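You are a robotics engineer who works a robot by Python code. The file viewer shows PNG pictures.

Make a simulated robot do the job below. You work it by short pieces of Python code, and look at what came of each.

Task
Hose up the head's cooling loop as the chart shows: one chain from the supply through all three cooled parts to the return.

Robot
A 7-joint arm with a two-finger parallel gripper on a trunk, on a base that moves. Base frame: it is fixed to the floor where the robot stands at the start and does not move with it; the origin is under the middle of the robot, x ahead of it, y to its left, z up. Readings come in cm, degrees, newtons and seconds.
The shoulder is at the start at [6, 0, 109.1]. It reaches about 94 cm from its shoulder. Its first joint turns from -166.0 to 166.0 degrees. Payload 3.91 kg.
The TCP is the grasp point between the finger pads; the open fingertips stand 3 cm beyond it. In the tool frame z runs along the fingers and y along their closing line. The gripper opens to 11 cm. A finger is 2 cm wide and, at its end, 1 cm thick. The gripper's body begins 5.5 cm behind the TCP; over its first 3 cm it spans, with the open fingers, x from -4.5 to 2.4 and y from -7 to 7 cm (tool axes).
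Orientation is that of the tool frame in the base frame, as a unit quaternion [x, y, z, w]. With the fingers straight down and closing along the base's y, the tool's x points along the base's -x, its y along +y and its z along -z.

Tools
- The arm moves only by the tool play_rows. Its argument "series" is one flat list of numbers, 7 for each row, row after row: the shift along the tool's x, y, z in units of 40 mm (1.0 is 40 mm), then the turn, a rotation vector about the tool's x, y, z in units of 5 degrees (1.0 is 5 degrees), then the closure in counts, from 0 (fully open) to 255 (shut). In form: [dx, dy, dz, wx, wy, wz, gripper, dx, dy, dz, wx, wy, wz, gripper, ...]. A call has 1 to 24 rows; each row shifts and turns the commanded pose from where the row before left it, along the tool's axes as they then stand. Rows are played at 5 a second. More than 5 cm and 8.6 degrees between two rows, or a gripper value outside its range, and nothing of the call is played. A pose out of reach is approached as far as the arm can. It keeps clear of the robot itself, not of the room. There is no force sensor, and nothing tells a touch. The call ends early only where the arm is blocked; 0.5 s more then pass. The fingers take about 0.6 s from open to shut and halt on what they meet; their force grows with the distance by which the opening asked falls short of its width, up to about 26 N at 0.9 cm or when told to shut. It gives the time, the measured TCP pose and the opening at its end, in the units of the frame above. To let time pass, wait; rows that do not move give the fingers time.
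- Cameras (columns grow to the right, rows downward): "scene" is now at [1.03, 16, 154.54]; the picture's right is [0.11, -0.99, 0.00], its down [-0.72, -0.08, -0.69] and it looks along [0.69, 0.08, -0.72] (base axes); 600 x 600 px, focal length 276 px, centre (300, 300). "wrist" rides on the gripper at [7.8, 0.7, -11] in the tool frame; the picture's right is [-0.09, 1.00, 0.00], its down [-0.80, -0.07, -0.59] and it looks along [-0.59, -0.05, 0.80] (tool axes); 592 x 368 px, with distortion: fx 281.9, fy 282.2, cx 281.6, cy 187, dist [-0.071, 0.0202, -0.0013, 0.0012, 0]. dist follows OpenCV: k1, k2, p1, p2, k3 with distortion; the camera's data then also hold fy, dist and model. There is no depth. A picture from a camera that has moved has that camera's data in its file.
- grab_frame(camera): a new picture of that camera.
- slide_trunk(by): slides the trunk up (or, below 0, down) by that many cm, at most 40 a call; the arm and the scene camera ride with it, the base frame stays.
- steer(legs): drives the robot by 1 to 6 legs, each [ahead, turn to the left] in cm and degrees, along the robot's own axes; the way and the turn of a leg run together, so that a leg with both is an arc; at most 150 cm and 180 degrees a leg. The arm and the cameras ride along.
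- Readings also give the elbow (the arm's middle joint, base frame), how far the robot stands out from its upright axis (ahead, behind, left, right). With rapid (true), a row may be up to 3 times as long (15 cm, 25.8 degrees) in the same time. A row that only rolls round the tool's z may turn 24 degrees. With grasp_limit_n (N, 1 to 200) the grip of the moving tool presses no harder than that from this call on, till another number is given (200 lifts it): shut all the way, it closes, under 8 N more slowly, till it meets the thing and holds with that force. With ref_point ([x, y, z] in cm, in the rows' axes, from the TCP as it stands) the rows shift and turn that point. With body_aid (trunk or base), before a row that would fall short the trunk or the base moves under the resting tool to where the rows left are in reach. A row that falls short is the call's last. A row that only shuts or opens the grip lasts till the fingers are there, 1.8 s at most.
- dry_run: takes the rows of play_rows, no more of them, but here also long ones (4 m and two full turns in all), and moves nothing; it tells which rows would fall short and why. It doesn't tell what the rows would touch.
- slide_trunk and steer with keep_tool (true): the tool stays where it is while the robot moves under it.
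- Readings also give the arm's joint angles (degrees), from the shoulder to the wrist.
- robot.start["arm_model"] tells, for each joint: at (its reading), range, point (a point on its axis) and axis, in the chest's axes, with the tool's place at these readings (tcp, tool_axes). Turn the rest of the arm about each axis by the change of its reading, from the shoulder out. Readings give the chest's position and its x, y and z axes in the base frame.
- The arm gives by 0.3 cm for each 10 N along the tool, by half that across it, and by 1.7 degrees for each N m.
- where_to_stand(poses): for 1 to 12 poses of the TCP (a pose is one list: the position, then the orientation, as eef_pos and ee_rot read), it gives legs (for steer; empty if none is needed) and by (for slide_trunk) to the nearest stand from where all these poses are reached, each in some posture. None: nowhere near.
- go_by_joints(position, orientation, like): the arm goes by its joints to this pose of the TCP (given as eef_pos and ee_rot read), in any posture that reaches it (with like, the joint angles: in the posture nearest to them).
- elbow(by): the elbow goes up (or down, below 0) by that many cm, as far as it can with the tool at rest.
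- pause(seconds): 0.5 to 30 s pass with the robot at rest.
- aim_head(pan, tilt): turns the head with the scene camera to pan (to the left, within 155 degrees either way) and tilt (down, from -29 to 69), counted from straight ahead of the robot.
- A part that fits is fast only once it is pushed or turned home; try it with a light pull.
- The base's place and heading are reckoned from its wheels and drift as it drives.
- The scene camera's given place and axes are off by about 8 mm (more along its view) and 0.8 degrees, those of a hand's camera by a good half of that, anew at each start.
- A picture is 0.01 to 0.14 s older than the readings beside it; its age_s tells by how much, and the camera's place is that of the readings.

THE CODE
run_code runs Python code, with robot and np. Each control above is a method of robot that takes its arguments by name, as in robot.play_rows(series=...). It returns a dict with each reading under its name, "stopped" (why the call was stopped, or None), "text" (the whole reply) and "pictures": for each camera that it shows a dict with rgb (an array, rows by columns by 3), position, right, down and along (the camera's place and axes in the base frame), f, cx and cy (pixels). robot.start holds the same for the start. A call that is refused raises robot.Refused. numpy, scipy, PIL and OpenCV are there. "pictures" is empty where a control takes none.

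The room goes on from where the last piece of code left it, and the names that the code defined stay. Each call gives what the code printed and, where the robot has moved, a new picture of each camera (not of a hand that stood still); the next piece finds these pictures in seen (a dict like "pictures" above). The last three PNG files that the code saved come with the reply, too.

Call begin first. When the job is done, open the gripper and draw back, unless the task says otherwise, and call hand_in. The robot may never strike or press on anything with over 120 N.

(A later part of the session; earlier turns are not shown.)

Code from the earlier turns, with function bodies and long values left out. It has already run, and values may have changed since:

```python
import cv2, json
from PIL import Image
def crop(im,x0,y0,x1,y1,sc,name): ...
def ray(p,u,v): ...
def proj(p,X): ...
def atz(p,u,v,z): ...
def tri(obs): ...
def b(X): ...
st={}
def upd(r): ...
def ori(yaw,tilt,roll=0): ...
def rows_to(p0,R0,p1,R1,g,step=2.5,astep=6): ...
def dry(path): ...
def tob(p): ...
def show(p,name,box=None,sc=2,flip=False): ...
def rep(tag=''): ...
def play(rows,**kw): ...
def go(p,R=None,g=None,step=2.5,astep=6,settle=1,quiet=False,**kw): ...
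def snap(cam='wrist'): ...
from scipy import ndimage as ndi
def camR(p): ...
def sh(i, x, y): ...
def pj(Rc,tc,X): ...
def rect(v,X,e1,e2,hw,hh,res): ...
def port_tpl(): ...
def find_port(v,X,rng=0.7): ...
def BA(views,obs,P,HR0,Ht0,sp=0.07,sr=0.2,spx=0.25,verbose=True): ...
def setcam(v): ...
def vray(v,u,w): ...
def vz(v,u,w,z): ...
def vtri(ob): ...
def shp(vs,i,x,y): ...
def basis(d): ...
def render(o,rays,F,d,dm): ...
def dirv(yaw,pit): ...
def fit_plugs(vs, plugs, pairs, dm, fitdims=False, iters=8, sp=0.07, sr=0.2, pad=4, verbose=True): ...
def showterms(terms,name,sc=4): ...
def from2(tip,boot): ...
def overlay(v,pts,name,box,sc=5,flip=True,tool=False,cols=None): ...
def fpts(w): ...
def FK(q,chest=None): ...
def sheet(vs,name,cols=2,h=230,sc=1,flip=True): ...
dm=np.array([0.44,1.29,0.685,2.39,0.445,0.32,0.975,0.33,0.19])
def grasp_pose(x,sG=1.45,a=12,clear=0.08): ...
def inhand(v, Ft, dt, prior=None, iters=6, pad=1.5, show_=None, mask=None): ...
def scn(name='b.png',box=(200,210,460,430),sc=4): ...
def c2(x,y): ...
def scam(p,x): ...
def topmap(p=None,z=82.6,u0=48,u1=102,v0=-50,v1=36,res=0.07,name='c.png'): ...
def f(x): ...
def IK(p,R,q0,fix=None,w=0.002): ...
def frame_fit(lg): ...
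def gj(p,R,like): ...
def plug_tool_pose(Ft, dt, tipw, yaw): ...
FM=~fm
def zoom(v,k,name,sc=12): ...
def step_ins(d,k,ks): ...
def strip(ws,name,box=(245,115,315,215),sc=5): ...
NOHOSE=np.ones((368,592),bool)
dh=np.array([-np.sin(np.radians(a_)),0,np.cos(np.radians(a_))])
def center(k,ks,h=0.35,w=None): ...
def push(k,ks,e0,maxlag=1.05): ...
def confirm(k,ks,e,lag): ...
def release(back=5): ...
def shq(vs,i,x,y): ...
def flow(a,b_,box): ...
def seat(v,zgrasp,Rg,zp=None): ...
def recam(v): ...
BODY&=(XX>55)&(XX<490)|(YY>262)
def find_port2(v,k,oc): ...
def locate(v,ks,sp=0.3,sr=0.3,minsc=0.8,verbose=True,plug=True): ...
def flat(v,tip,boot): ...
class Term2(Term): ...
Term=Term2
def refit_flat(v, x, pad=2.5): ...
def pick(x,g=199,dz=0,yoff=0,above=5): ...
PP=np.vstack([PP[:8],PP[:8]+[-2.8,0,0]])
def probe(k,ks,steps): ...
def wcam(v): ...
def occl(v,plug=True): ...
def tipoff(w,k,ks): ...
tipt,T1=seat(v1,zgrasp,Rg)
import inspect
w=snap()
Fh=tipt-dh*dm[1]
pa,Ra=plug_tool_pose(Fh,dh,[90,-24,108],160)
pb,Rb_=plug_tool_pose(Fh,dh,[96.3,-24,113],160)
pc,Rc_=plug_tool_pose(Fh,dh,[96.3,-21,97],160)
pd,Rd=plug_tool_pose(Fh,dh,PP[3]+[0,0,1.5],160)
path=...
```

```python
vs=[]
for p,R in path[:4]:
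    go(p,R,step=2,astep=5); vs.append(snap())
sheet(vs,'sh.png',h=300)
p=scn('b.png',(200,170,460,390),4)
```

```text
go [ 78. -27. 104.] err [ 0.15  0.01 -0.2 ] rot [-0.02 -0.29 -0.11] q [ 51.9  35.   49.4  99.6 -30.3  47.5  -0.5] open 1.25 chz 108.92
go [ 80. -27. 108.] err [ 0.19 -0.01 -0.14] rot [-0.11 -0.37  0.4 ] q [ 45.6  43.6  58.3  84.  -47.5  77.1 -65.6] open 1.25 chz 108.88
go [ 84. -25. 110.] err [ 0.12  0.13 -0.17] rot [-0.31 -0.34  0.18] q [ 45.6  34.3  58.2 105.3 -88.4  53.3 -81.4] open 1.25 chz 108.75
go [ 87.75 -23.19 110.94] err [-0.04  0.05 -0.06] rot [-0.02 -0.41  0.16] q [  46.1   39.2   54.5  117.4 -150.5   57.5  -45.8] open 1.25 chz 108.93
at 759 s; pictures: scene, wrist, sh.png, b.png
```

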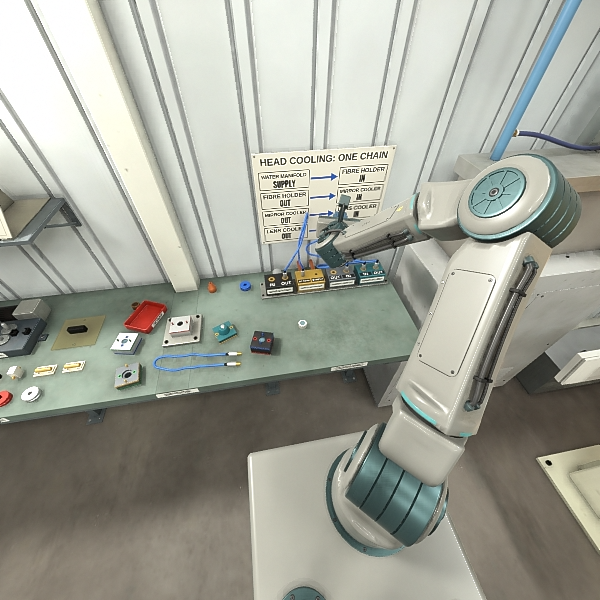

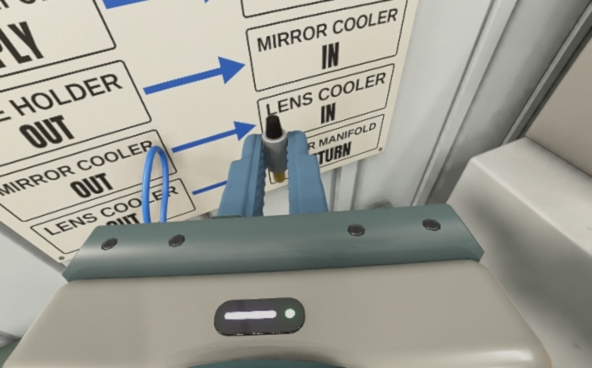

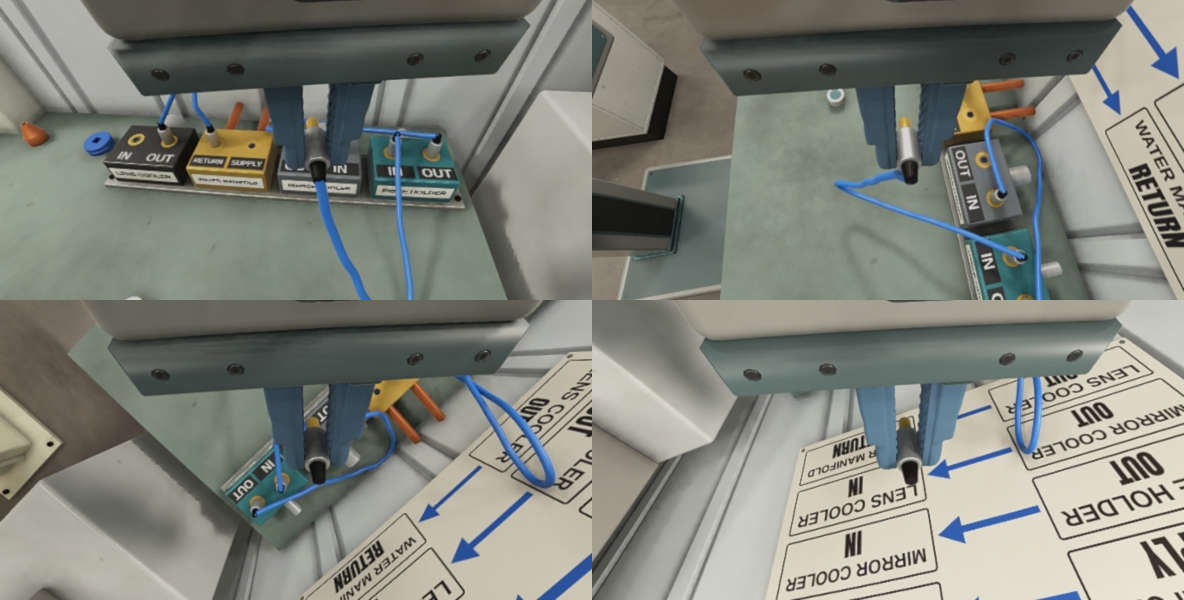

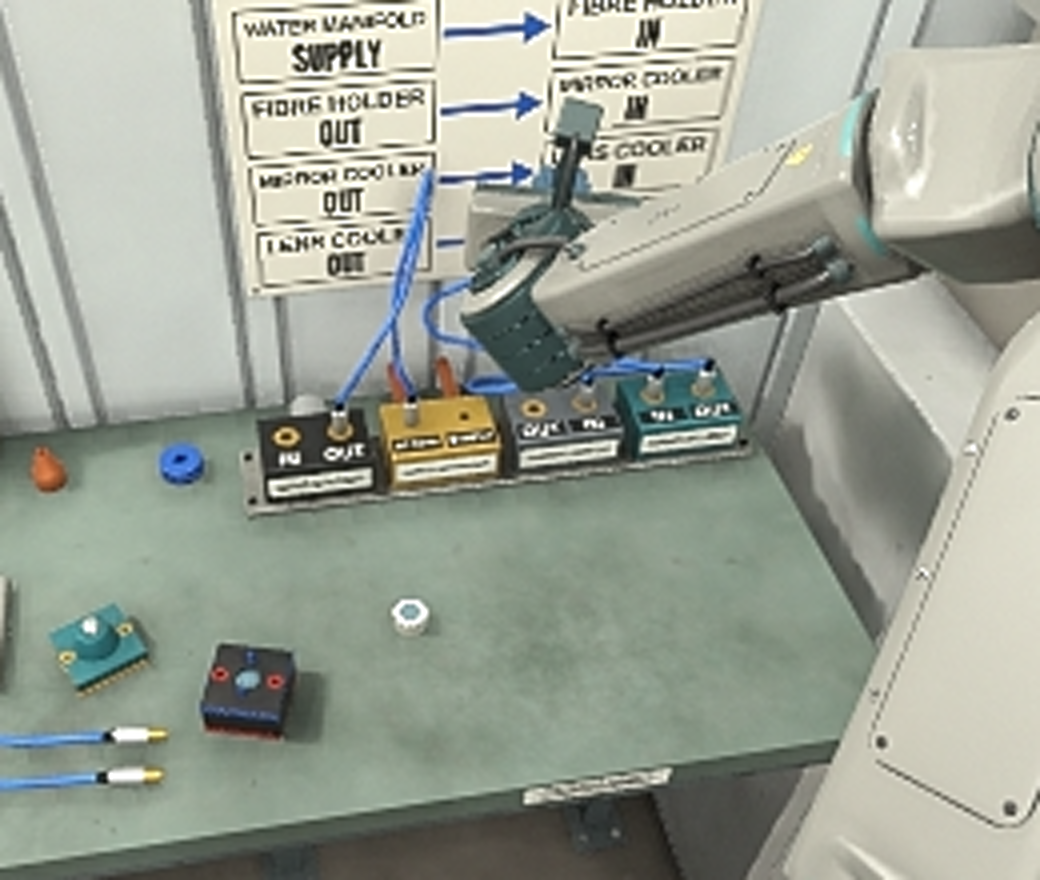

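```python
vs=[];ss=[]
for tp in [(95.5,-24,108),(95.5,-22,101),(95.5,-20,95.5)]:
    p,R=plug_tool_pose(Fh,dh,tp,160)
    go(p,R,step=1.2); vs.append(snap()); ss.append(snap('scene'))
sheet(vs,'sh.png',h=260,flip=False)
Image.fromarray(np.hstack([cv2.resize(s['rgb'][200:320,260:410],None,fx=3,fy=3,interpolation=cv2.INTER_CUBIC) for s in ss])).save('b.png')
```

```text
go [ 93.25 -23.19 110.94] err [ 0.07  0.27 -0.16] rot [-0.02 -0.41  0.16] q [  40.9   44.7   52.2  106.4 -148.9   54.4  -51.2] open 1.25 chz 108.92
go [ 93.25 -21.19 103.94] err [ 0.13  0.04 -0.01] rot [-0.13 -0.45  0.09] q [  36.7   52.6   49.   107.  -154.9   61.9  -47.6] open 1.25 chz 108.88
go [ 93.25 -19.19  98.44] err [-0.01  0.19 -0.13] rot [-0.12 -0.45  0.25] q [  32.8   59.2   46.5  106.2 -158.5   67.6  -45.5] open 1.25 chz 108.84
at 764 s; pictures: scene, wrist, sh.png, b.png
```

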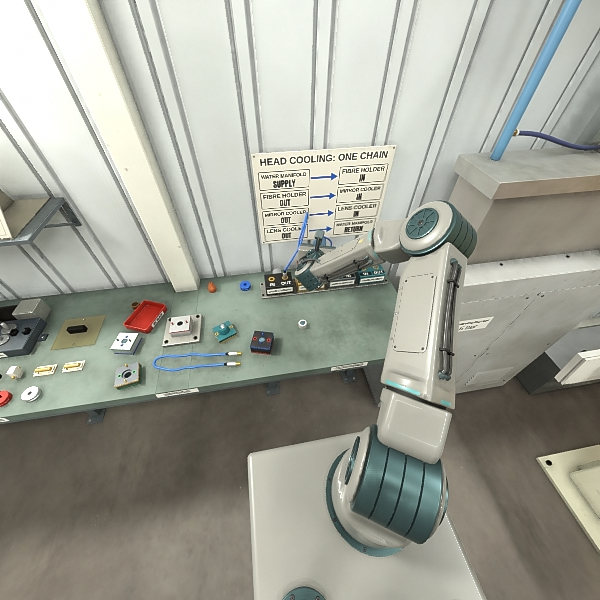

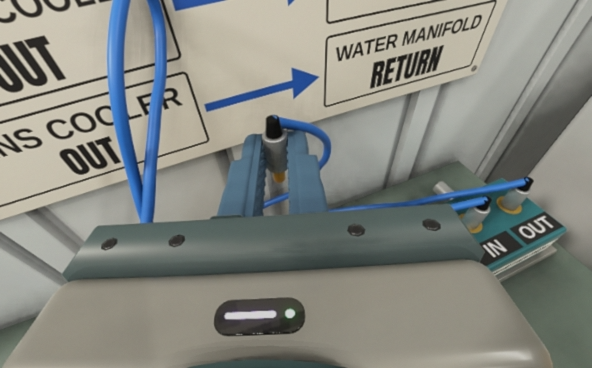

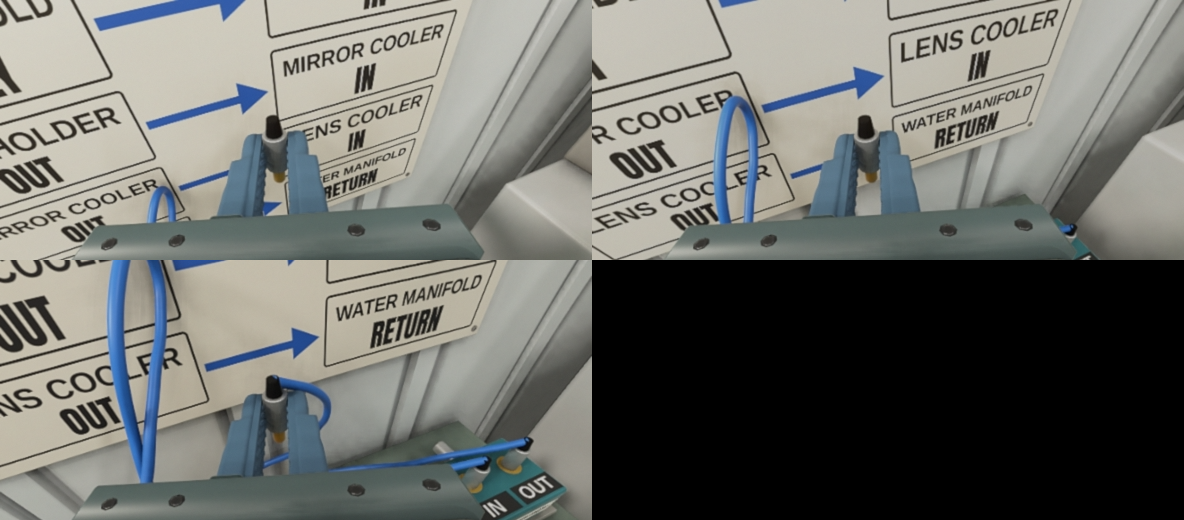

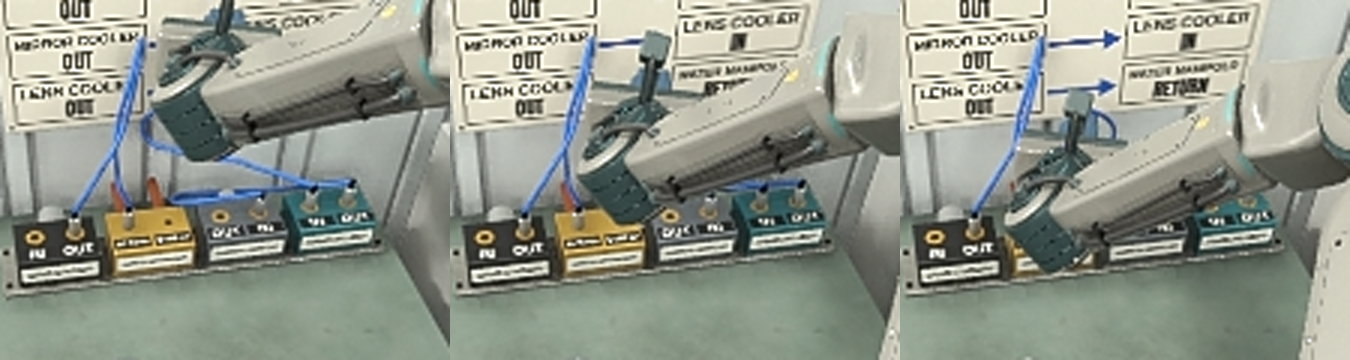

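```python
p,R=plug_tool_pose(Fh,dh,PP[3]+[0,0,5],157)
go(p,R,step=1,quiet=True)
p,R=plug_tool_pose(Fh,dh,PP[3]+[0,0,1.5],157)
go(p,R,step=.7,settle=2)
w=setcam(snap())
ks=[2,4,5,6,7,10,11,12,13,1]
locate(w,ks);locate(w,ks)
print(w['pt']+w['Rt']@tipt-PP[3])
overlay(w,[PP[k] for k in range(16)]+[w['pt']+w['Rt']@tipt],'o.png',(60,60,560,240),3,flip=False)
```

```text
go [ 88.81 -16.9   91.4 ] err [ 0.15  0.03 -0.08] rot [-0.04 -0.41  0.06] q [  28.8   66.2   43.6  110.7 -160.1   80.7  -40.8] open 1.25 chz 108.71
loc [(4, 0.93, 1.0), (5, 0.94, 0.45), (6, 0.97, 0.45), (7, 0.97, 0.46), (12, 0.99, 1.0), (13, 0.99, 1.0)] dev [ 0.145  0.198 -0.09  -0.178 -0.305 -0.242] res px 0.21
loc [(4, 0.93, 1.0), (5, 0.94, 0.48), (6, 0.98, 0.47), (7, 0.97, 0.47), (12, 0.99, 1.0), (13, 0.99, 1.0)] dev [ 0.144  0.199 -0.09  -0.181 -0.311 -0.241] res px 0.22
[0.156 0.181 1.425]
at 768 s; pictures: scene, wrist, o.png
```

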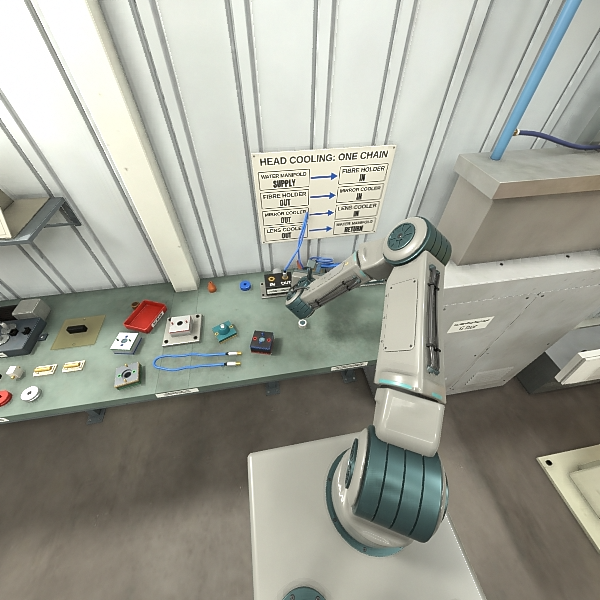

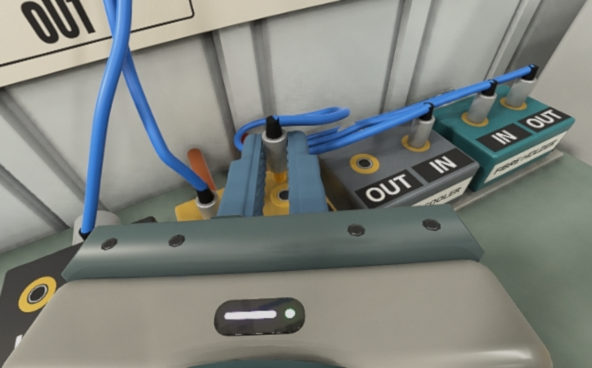

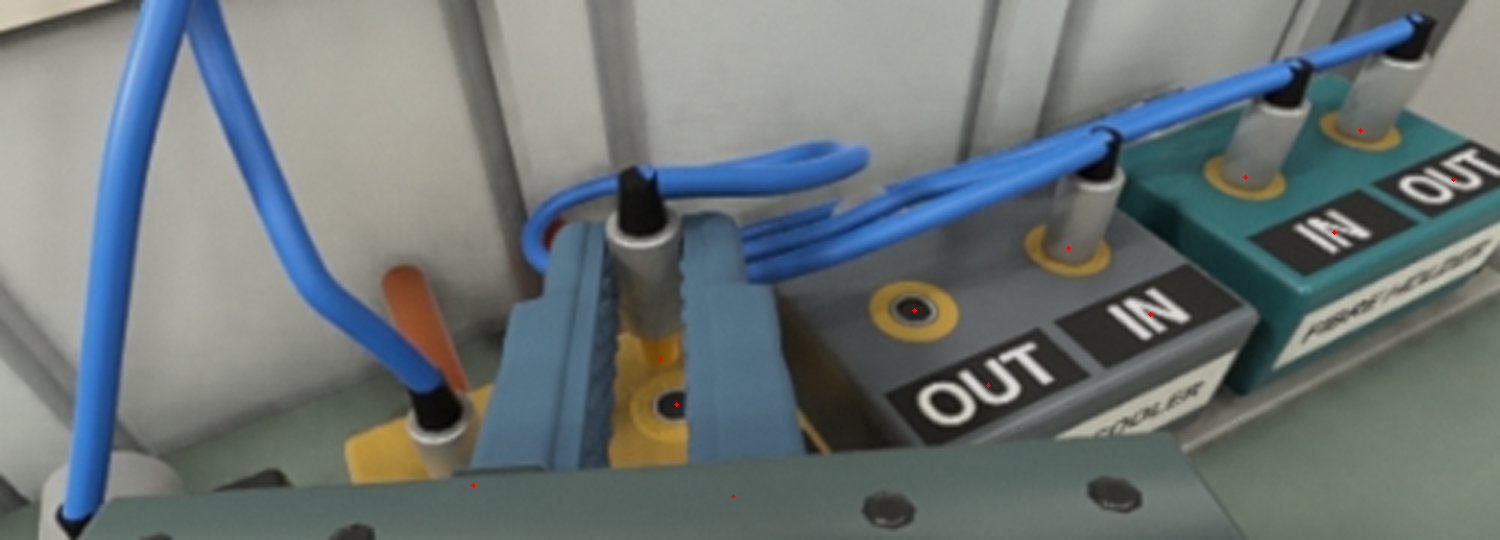

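```python
ks=[0,4,5,6,7,12,13,8]
locate(w,ks+[3]);locate(w,ks+[3])
F_,d_,T=inhand(w,Fh,dh,pad=2.0,mask=FM&NOHOSE,prior=[1,1,.1,.3,.02])
w,e=center(3,ks+[3],0.6,w)
locate(w,ks+[3])
zoom(w,3,'z.png')
```

```text
loc [(4, 0.93, 1.0), (5, 0.94, 0.48), (6, 0.98, 0.47), (7, 0.97, 0.47), (12, 0.99, 1.0), (13, 0.99, 1.0), (3, 0.84, 0.55)] dev [ 0.154  0.19  -0.11  -0.219 -0.31  -0.248] res px 0.22
loc [(4, 0.93, 1.0), (5, 0.94, 0.48), (6, 0.98, 0.47), (7, 0.97, 0.47), (12, 0.99, 1.0), (13, 0.99, 1.0), (3, 0.84, 0.55)] dev [ 0.154  0.19  -0.11  -0.219 -0.31  -0.248] res px 0.22
inhand F [-1.038  0.014  2.615] tip [-2.287  0.017  2.937] a 75.51 side 0.11 sd [0.02  0.014 0.029 0.006 0.006] rms 8.8
centre [ 0.031 -0.02   0.658]
loc [(4, 0.95, 1.0), (5, 0.94, 0.48), (6, 0.98, 0.48), (7, 0.97, 0.46), (12, 0.99, 1.0), (13, 0.99, 1.0), (3, 0.87, 0.45)] dev [ 0.182  0.17  -0.05  -0.198 -0.311 -0.264] res px 0.23
at 769 s; pictures: scene, wrist, z.png
```

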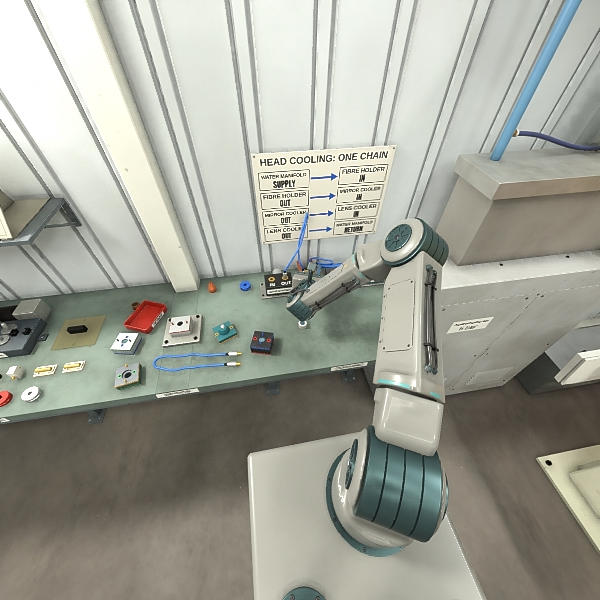

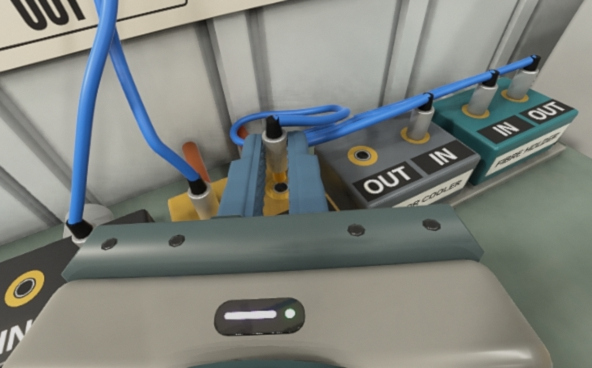

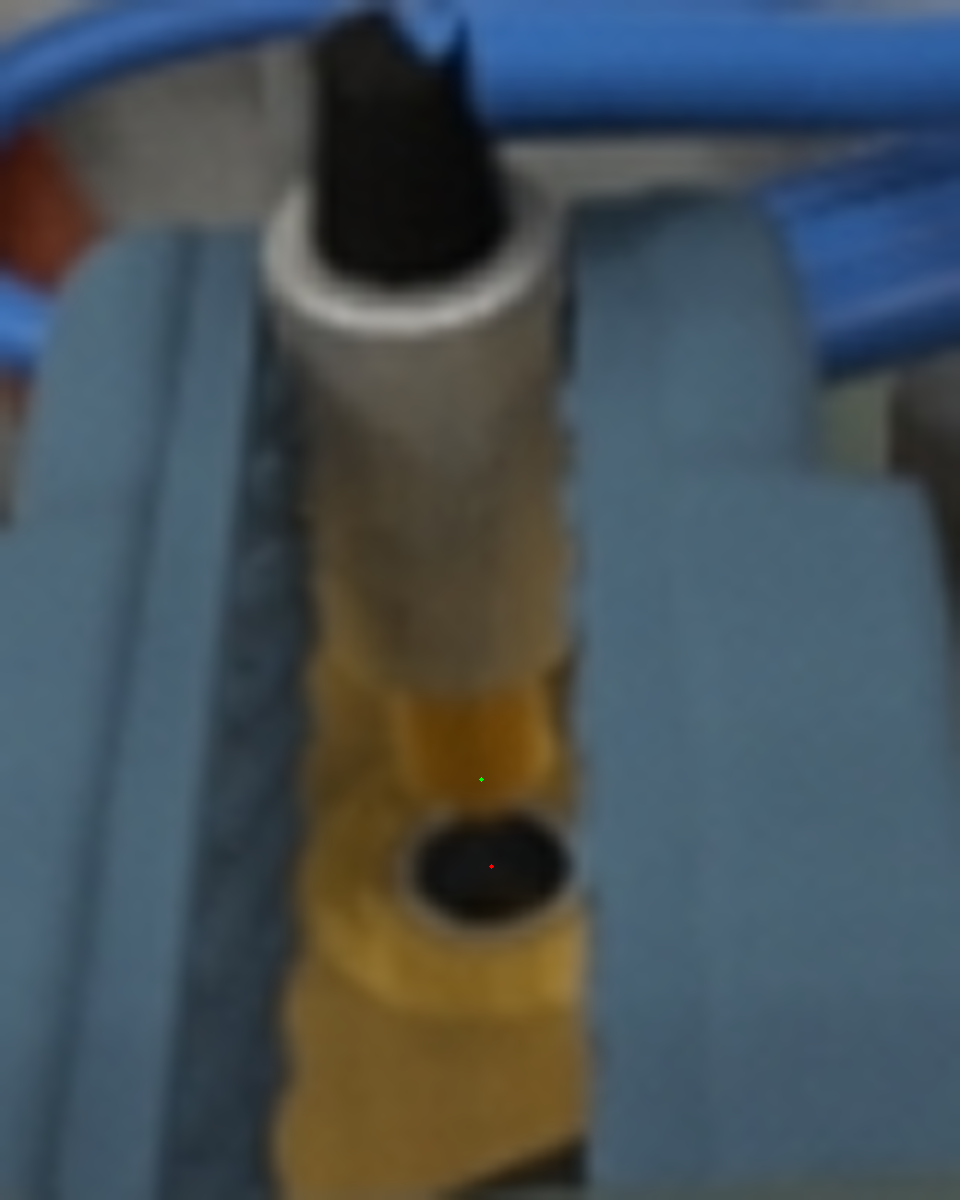

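```python
tipt=np.array([-2.31,0.0,2.92]);Fh=tipt-dh*dm[1]
ks=[4,5,6,7,12,13]
w,e=center(3,ks+[3],0.3,w)
ws,e,lag=push(3,ks,e)
zoom(ws[-1],3,'z.png',8)
```

```text
centre [0.023 0.08  0.409]
tip [-0.082  0.001 -0.18 ] cmdz -0.32 lag 0.07 1.25
tip [-0.083  0.006 -0.48 ] cmdz -0.57 lag 0.02 1.25
tip [-0.09   0.014 -0.561] cmdz -0.82 lag 0.19 1.25
tip [-0.089  0.012 -0.673] cmdz -1.07 lag 0.33 1.25
tip [-0.084  0.009 -0.743] cmdz -1.32 lag 0.51 1.25
tip [-0.083  0.01  -1.053] cmdz -1.57 lag 0.45 1.25
tip [-0.084  0.014 -1.179] cmdz -1.82 lag 0.57 1.25
tip [-0.083  0.016 -1.18 ] cmdz -2.07 lag 0.82 1.25
tip [-0.061  0.011 -1.193] cmdz -2.32 lag 1.06 1.25
at 777 s; pictures: scene, wrist, z.png
```

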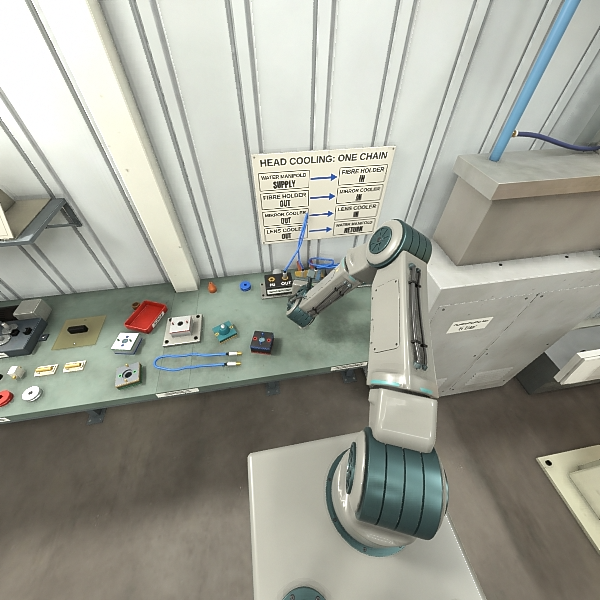

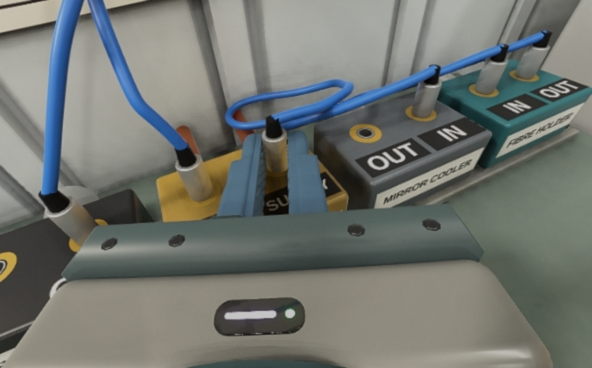

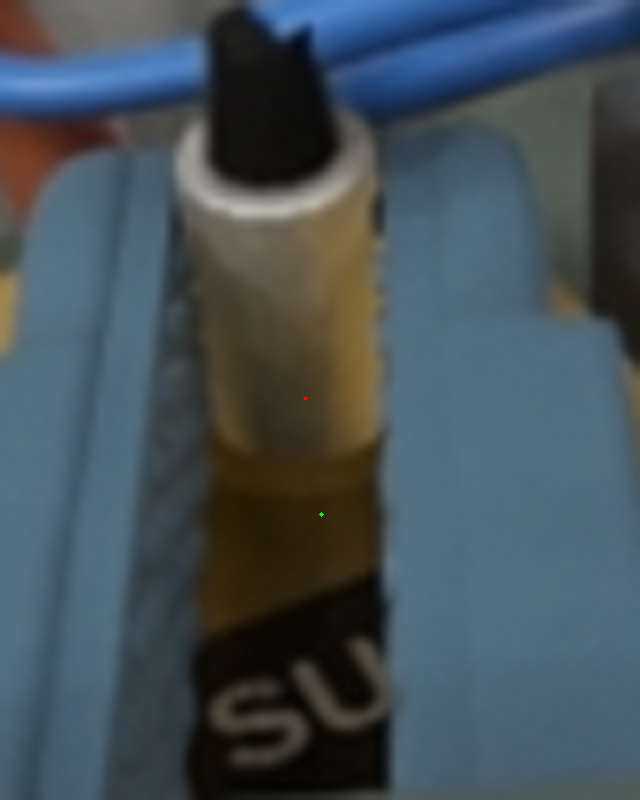

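```python
FILLED=[1,2,3,5,6,7]
ws=probe(3,ks,[(0.95,2)])
go(st['cp'],g=205,settle=3,quiet=True)
w0=setcam(snap());e0=tipoff(w0,3,ks);print('open',e0,st['open'])
go(st['cp']+[0,0,0.4],step=.25,settle=2,quiet=True)
go(st['cp'],g=255,settle=4,quiet=True)
w=setcam(snap());e1=tipoff(w,3,ks);print('regripped',e1,st['open'])
F_,d_,T=inhand(w,Fh+dh*0.37,dh,pad=2.0,mask=FM&NOHOSE,prior=[1,1,.1,.3,.02])
tipt=tipt+dh*(e1[2]+1.19)
ws=probe(3,ks,[(-0.3,2),(-0.3,2),(-0.25,2),(-0.1,3),(0.95,2),(0.3,2),(-0.3,2)])
zoom(ws[-1],3,'z.png',8)
```

```text
tip [-0.058  0.004 -1.212] cmdz -1.37 meas dz 0.35 109.03
open [-0.15  -0.074 -1.261] 2.17
regripped [-0.1   -0.008 -0.915] 1.28
inhand F [-1.358  0.054  2.821] tip [-2.605  0.077  3.148] a 75.3 side 1.06 sd [0.04  0.028 0.056 0.011 0.01 ] rms 8.0
tip [-0.095 -0.004 -1.195] cmdz -1.55 meas dz 0.35 108.86
tip [-0.095  0.007 -1.192] cmdz -1.85 meas dz 0.63 109.04
tip [-0.07  -0.003 -1.208] cmdz -2.10 meas dz 0.85 109.04
tip [-0.058 -0.007 -1.217] cmdz -2.20 meas dz 0.93 109.03
tip [-0.071 -0.002 -1.211] cmdz -1.25 meas dz 0.07 108.85
tip [-0.07   0.    -1.194] cmdz -0.95 meas dz -0.20 108.9
tip [-0.064 -0.006 -1.193] cmdz -1.25 meas dz 0.10 108.99
at 788 s; pictures: scene, wrist, z.png
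```

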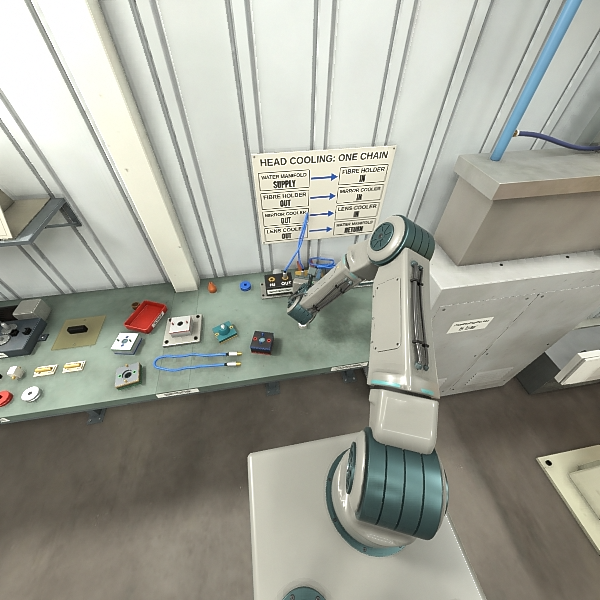

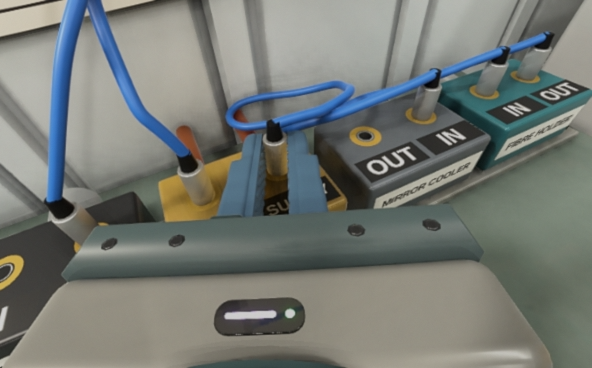

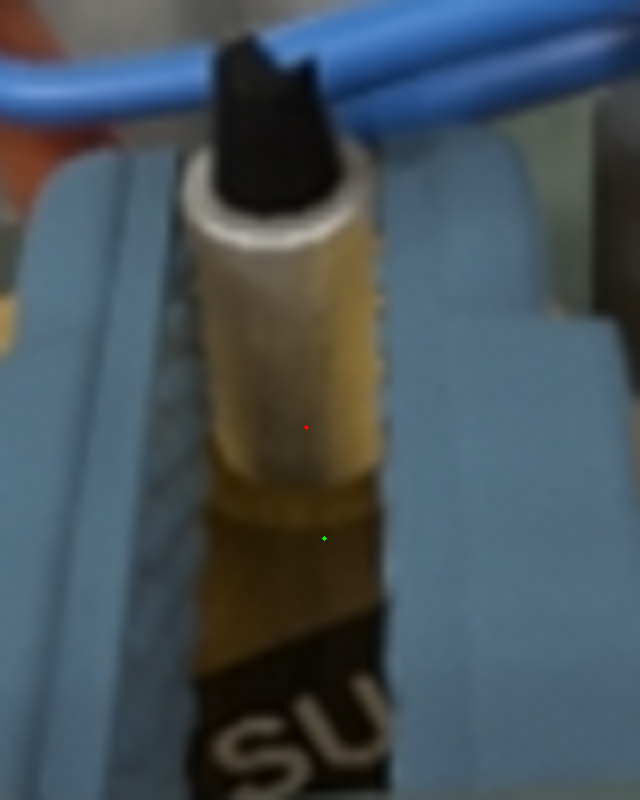

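```python
release(5)
go(st['cp']+[-2,0,1],step=1)
w=setcam(snap());show(w,'w.png',(0,0,592,240),2.5)
p=scn('b.png',(200,190,440,380),4)
```

```text
go [ 82.12 -15.2   91.39] err [ 0.29  0.09 -0.08] rot [ 0.08 -0.19  0.22] q [  24.2   60.7   38.1  122.6 -156.5   88.   -31.3] open 2.77 chz 108.88
at 792 s; pictures: scene, wrist, w.png, b.png
```

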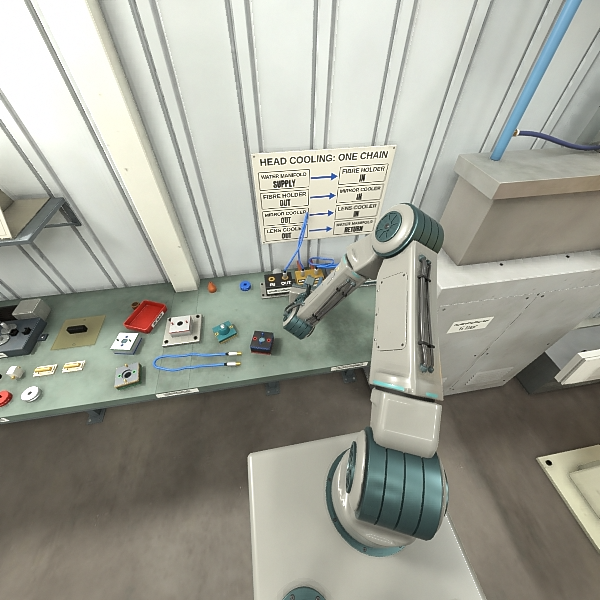

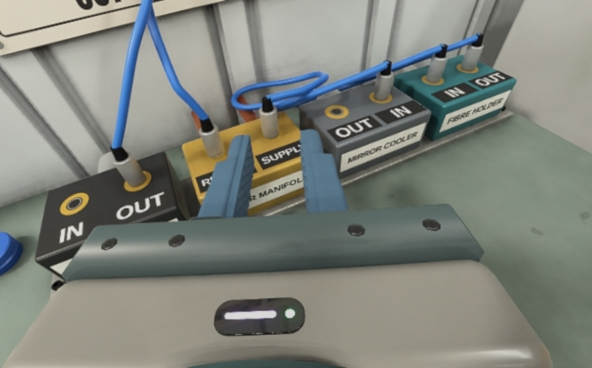

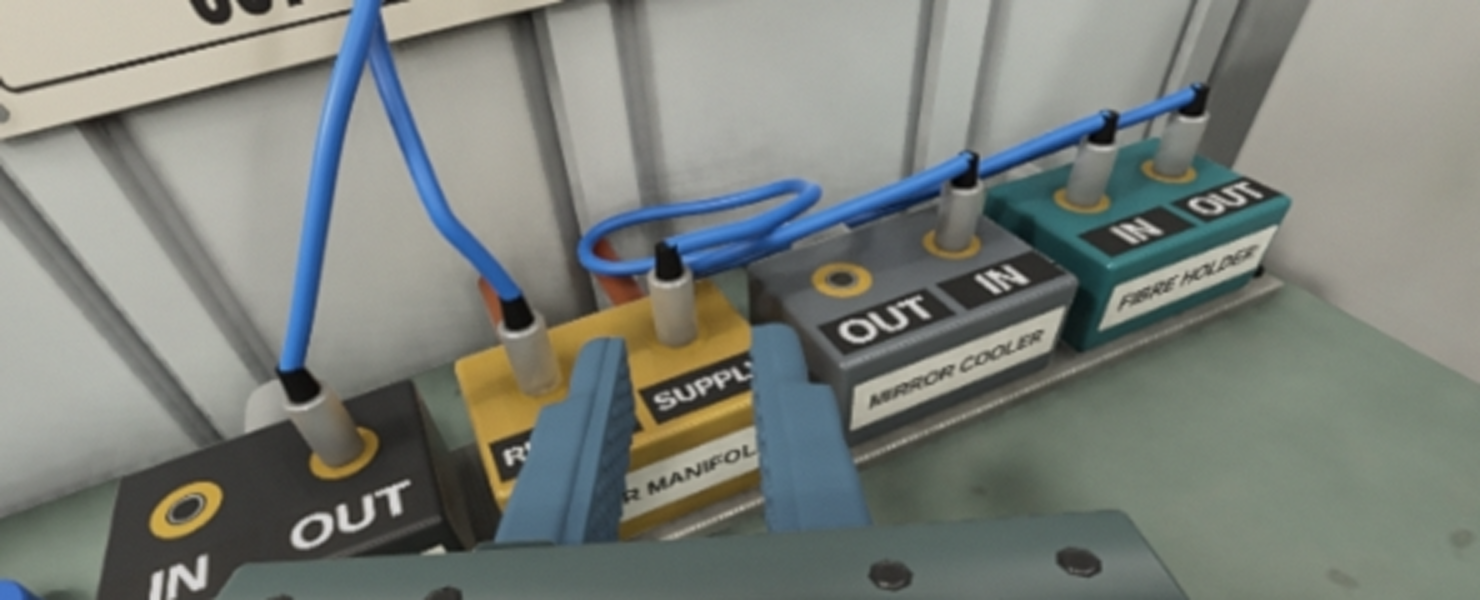

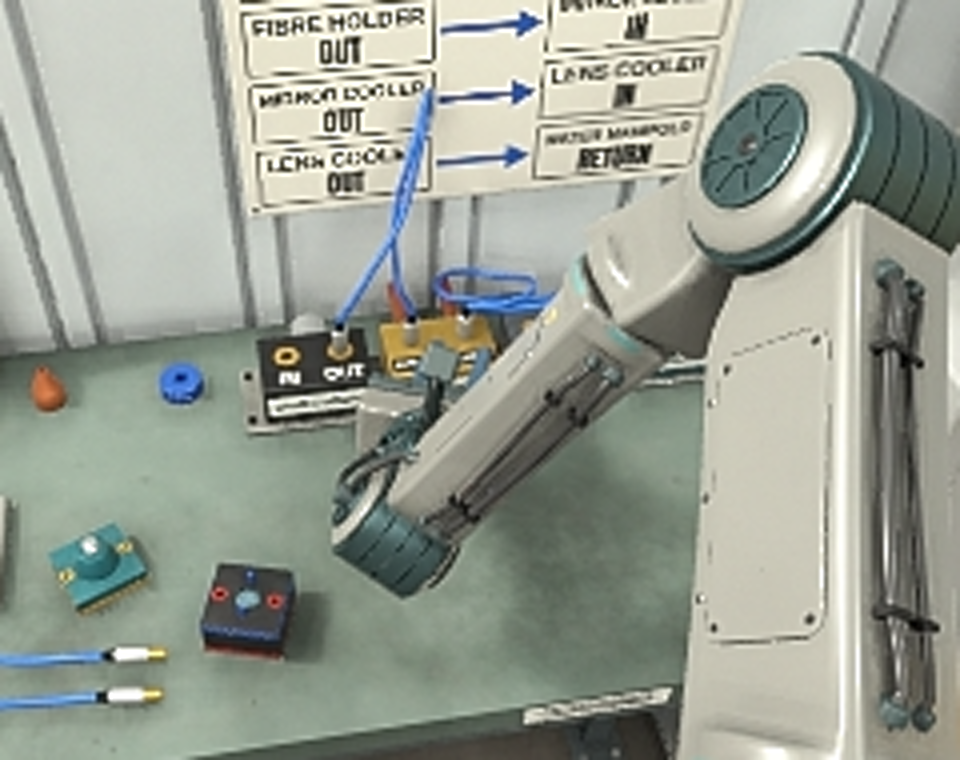

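```python
Fh=np.array([-1.45,0,2.72]);tipt=Fh+dh*dm[1]
p5,R5=plug_tool_pose(Fh,dh,PP[5]+[0,0,-1.3],155)
go(st['cp']+[0,0,2],step=1,quiet=True)
go(p5-R5[:,2]*6+[0,0,2.5],R5,step=1.5,quiet=True)
go(p5-R5[:,2]*3,R5,step=1,settle=2)
w=setcam(snap());ks=[3,4,6,7,11,12,14,15,13]
locate(w,ks,plug=False);locate(w,ks,plug=False)
overlay(w,[PP[k] for k in range(16)]+[PP[k]+[0,0,2.39] for k in FILLED],'o.png',(60,40,560,230),3,flip=False)
```

```text
go [ 86.19 -26.73  89.54] err [0.33 0.14 0.09] rot [-0.03 -0.59 -0.23] q [  25.3   58.6   22.8  114.2 -163.7   74.3  -21.4] open 2.77 chz 108.87
loc [(6, 0.97, 0.45), (7, 0.97, 0.43), (14, 0.99, 1.0), (15, 0.97, 1.0)] dev [ 0.261  0.213 -0.039 -0.134 -0.341 -0.163] res px 0.19
loc [(6, 0.98, 0.49), (7, 0.98, 0.48), (14, 0.99, 1.0), (15, 0.97, 1.0)] dev [ 0.265  0.21  -0.045 -0.141 -0.385 -0.177] res px 0.19
at 796 s; pictures: scene, wrist, o.png
```

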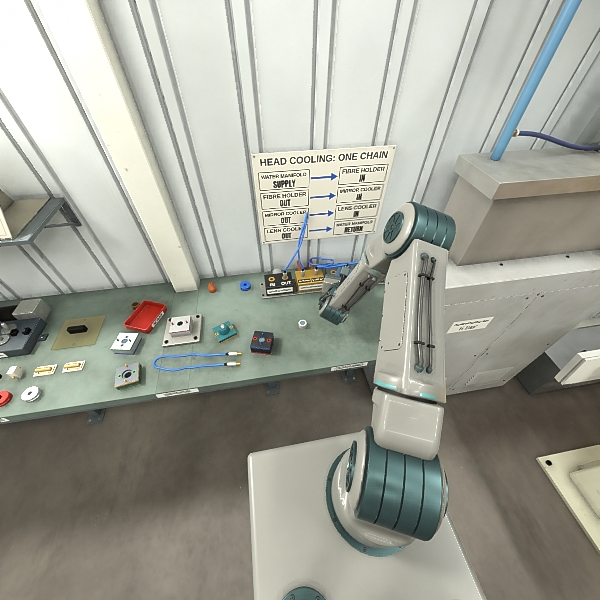

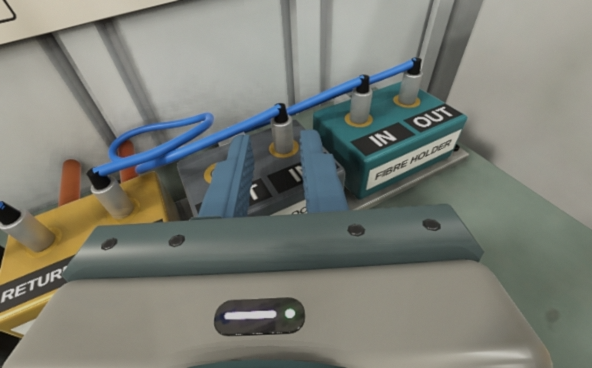

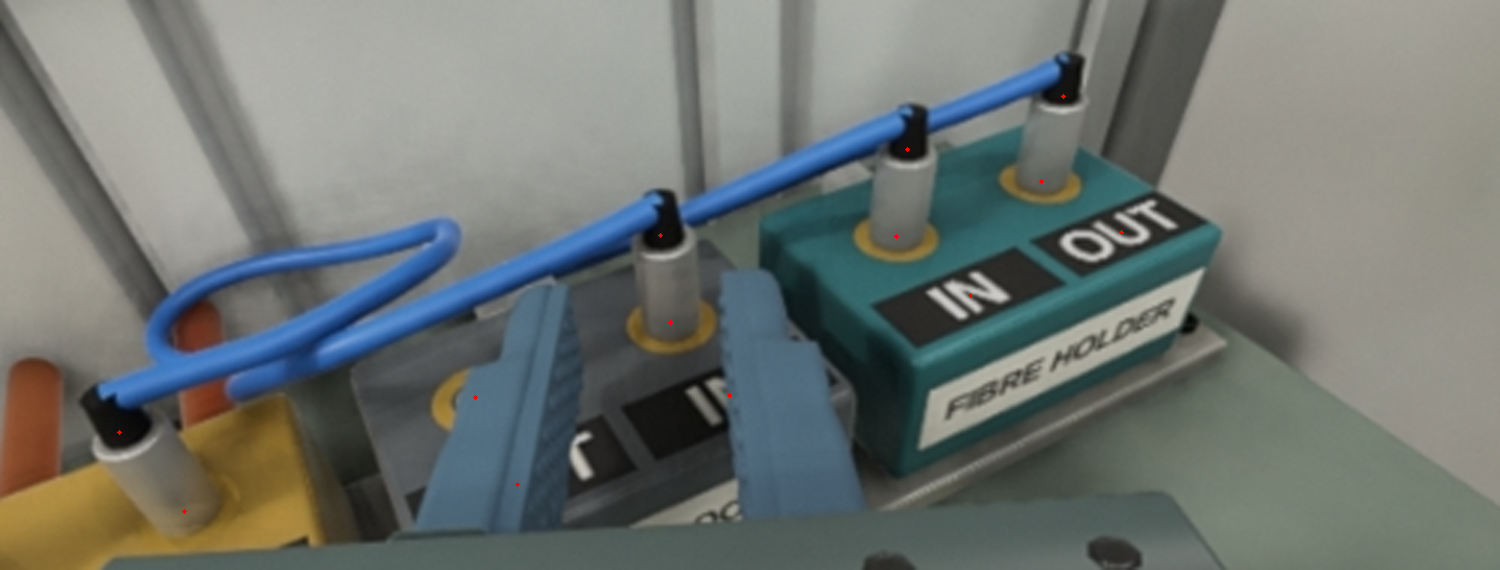

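```python
def height(v,k,pad=2.0):
    g=v['rgb'].astype(int)
    mask=~(BODY|ndi.binary_dilation((g[...,2]-g[...,0]>25)&(g[...,2]-g[...,1]>10),iterations=2))
    d=np.array([0,0,-1.]);los=PP[k]-v['tc'];a=np.cross(los,[0,0,1.]);a/=np.linalg.norm(a)
    y=np.zeros(2)
    Fk=lambda y:PP[k]+a*y[0]+[0,0,y[1]]
    for it in range(5):
        T=Term(v,Fk(y),d,dm,pad=pad+(1 if it<2 else 0),extra=mask&topmask(v,k))
        f=lambda y,keep=False:T.res((Fk(y)-v['tc'])@v['Rc'],d@v['Rc'],dm,keep)
        wn=f(y,True)
        if it>1:T.w=wn
        r0=f(y);J=np.array([(f(y+h)-f(y-h))/2/h.sum() for h in np.diag([.03,.03])]).T
        y=y-np.linalg.solve(J.T@J+1e-3*np.eye(2),J.T@r0)
    return y
def topmask(v,k):
    mm=np.zeros((368,592),np.uint8);a=np.linspace(0,2*np.pi,24)
    P=np.array([PP[k]+[.85*np.cos(t),.85*np.sin(t),h] for t in a for h in (1.6,2.7)])
    cv2.fillConvexPoly(mm,cv2.convexHull(np.round(pj(v['Rc'],v['tc'],P)).astype(np.int32)),1);return mm>0
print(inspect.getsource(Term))
for k in (3,5,6,7):
    try: print(k,height(w,k))
    except Exception as ex: print(k,ex)
dev=w['pt']-w['cp'];print(dev)
```

```text
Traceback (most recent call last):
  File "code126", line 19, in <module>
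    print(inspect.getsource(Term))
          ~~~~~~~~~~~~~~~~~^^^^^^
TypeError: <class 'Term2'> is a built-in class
at 796 s; pictures: none, as the robot has not moved
```

```python
for k in (3,5,6,7):
    try: print(k,height(w,k))
    except Exception as ex: print(k,ex)
dev=w['pt']-w['cp'];print(dev)
```

```text
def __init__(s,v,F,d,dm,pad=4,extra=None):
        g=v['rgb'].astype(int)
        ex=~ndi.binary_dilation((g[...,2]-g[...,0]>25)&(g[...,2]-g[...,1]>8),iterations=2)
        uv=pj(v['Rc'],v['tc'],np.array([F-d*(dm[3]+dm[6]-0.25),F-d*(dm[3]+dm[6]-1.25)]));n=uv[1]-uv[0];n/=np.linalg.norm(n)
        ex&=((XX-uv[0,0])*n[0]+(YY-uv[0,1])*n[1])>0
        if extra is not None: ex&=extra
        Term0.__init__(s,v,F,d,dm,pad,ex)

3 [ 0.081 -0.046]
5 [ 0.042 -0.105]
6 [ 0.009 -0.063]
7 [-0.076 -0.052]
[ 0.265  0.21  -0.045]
at 796 s; pictures: none, as the robot has not moved
```

```python
go(p5-dev-R5[:,2]*1.2,R5,step=.6,quiet=True)
go(p5-dev,R5,step=.4,settle=2)
ks=[4,6,7,12,14,15,3]
w=setcam(snap());e=tipoff(w,5,ks);print(e,[o[0] for o in w['ob']], height(w,5))
go(st['cp']-e+[0,0,-1.3],step=.3,settle=2,quiet=True)
w1=setcam(snap());e=tipoff(w1,5,ks);print(e, height(w1,5))
go(st['cp'],g=255,settle=4)
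w=setcam(snap());e=tipoff(w,5,ks);print(e, height(w,5))
zoom(w,5,'z.png',8)
```

```text
go [ 88.58 -28.18  88.96] err [ 0.06  0.16 -0.01] rot [-0.01 -0.6  -0.07] q [  22.2   59.5   17.8  109.  -163.8   69.9  -18.4] open 2.77 chz 108.96
[-0.143  0.033 -1.427] [6, 7, 14, 15] [ 0.043 -0.107]
[-0.007  0.032 -1.323] [ 0.048 -0.114]
go [ 88.72 -28.21  89.08] err [ 0.19  0.14 -0.11] rot [-0.15 -0.54  0.11] q [  22.1   59.5   17.8  108.8 -163.7   69.8  -18.6] open 1.28 chz 108.96
[-0.065  0.026 -1.216] [-0.012 -0.068]
at 801 s; pictures: scene, wrist, z.png
```

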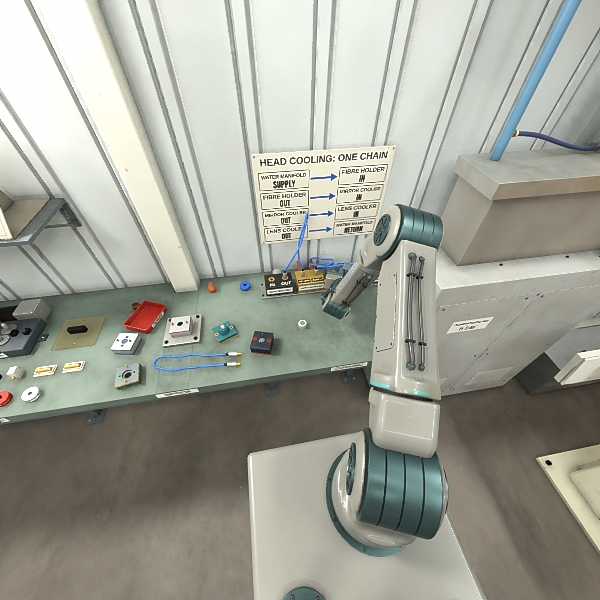

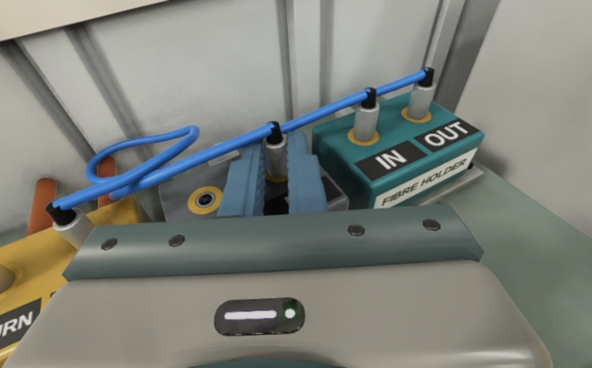

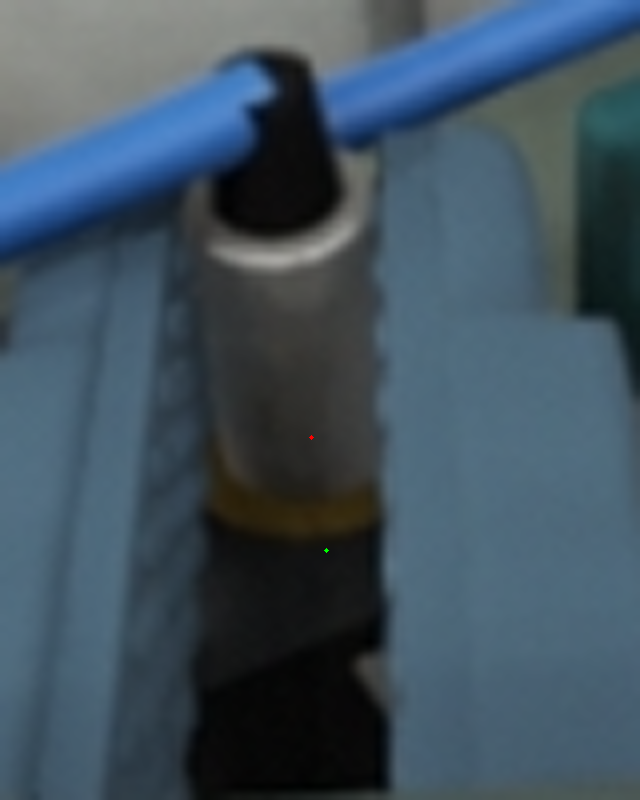

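```python
ws=probe(5,ks,[(-0.3,2),(-0.3,2),(-0.25,3),(0.8,2),(0.2,2),(0.15,2),(-0.35,2)])
print([np.round(height(x,5)[1],3) for x in ws])
```

```text
tip [-0.068  0.023 -1.222] cmdz -1.43 meas dz 0.17 109.0
tip [-0.067  0.019 -1.231] cmdz -1.73 meas dz 0.45 109.0
tip [-0.067  0.013 -1.225] cmdz -1.98 meas dz 0.69 108.78
tip [-0.058  0.011 -1.229] cmdz -1.18 meas dz -0.06 108.89
tip [-0.056  0.01  -1.224] cmdz -0.98 meas dz -0.25 108.89
tip [-0.058  0.012 -1.214] cmdz -0.83 meas dz -0.38 108.75
tip [-0.058  0.01  -1.222] cmdz -1.18 meas dz -0.06 108.82
[np.float64(-0.081), np.float64(-0.098), np.float64(-0.096), np.float64(-0.061), np.float64(-0.049), np.float64(-0.035), np.float64(-0.055)]
at 807 s; pictures: scene, wrist
```

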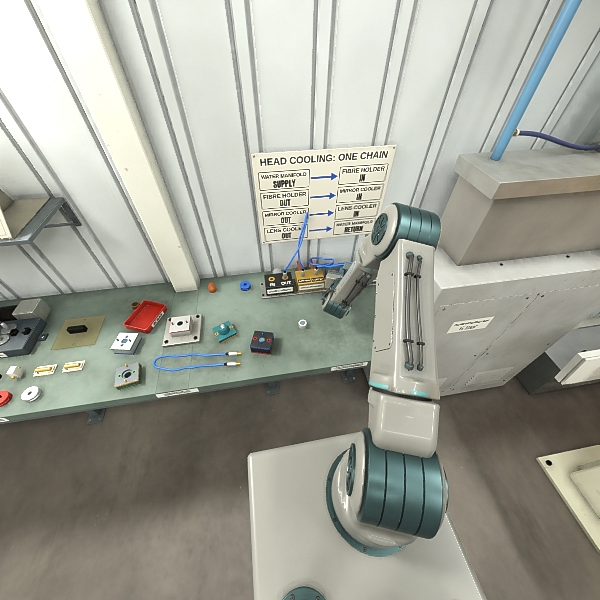

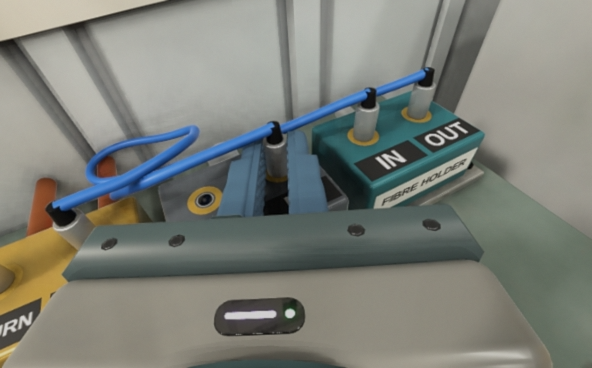

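```python
go(st['cp']+[0,0,-0.35],step=.25,settle=1,quiet=True)
go(st['cp']+[0,0,0.3],step=.25,settle=1,quiet=True)
release(5)
go(st['cp']+[-2,0,8],step=1.5)
path=[((80,-24,104),ori(130,-40)),((76,-16,104),ori(70,0)),((72,0,102),ori(-10,10)),((64,16,96),ori(-90,12))]
r=dry(path)
```

```text
go [ 82.29 -26.15  98.52] err [ 0.02  0.27 -0.02] rot [-0.08 -0.57  0.02] q [  22.3   41.7   19.4  126.3 -158.7   70.   -17. ] open 2.66 chz 108.88
every row is in reach
at 813 s; pictures: scene, wrist
```

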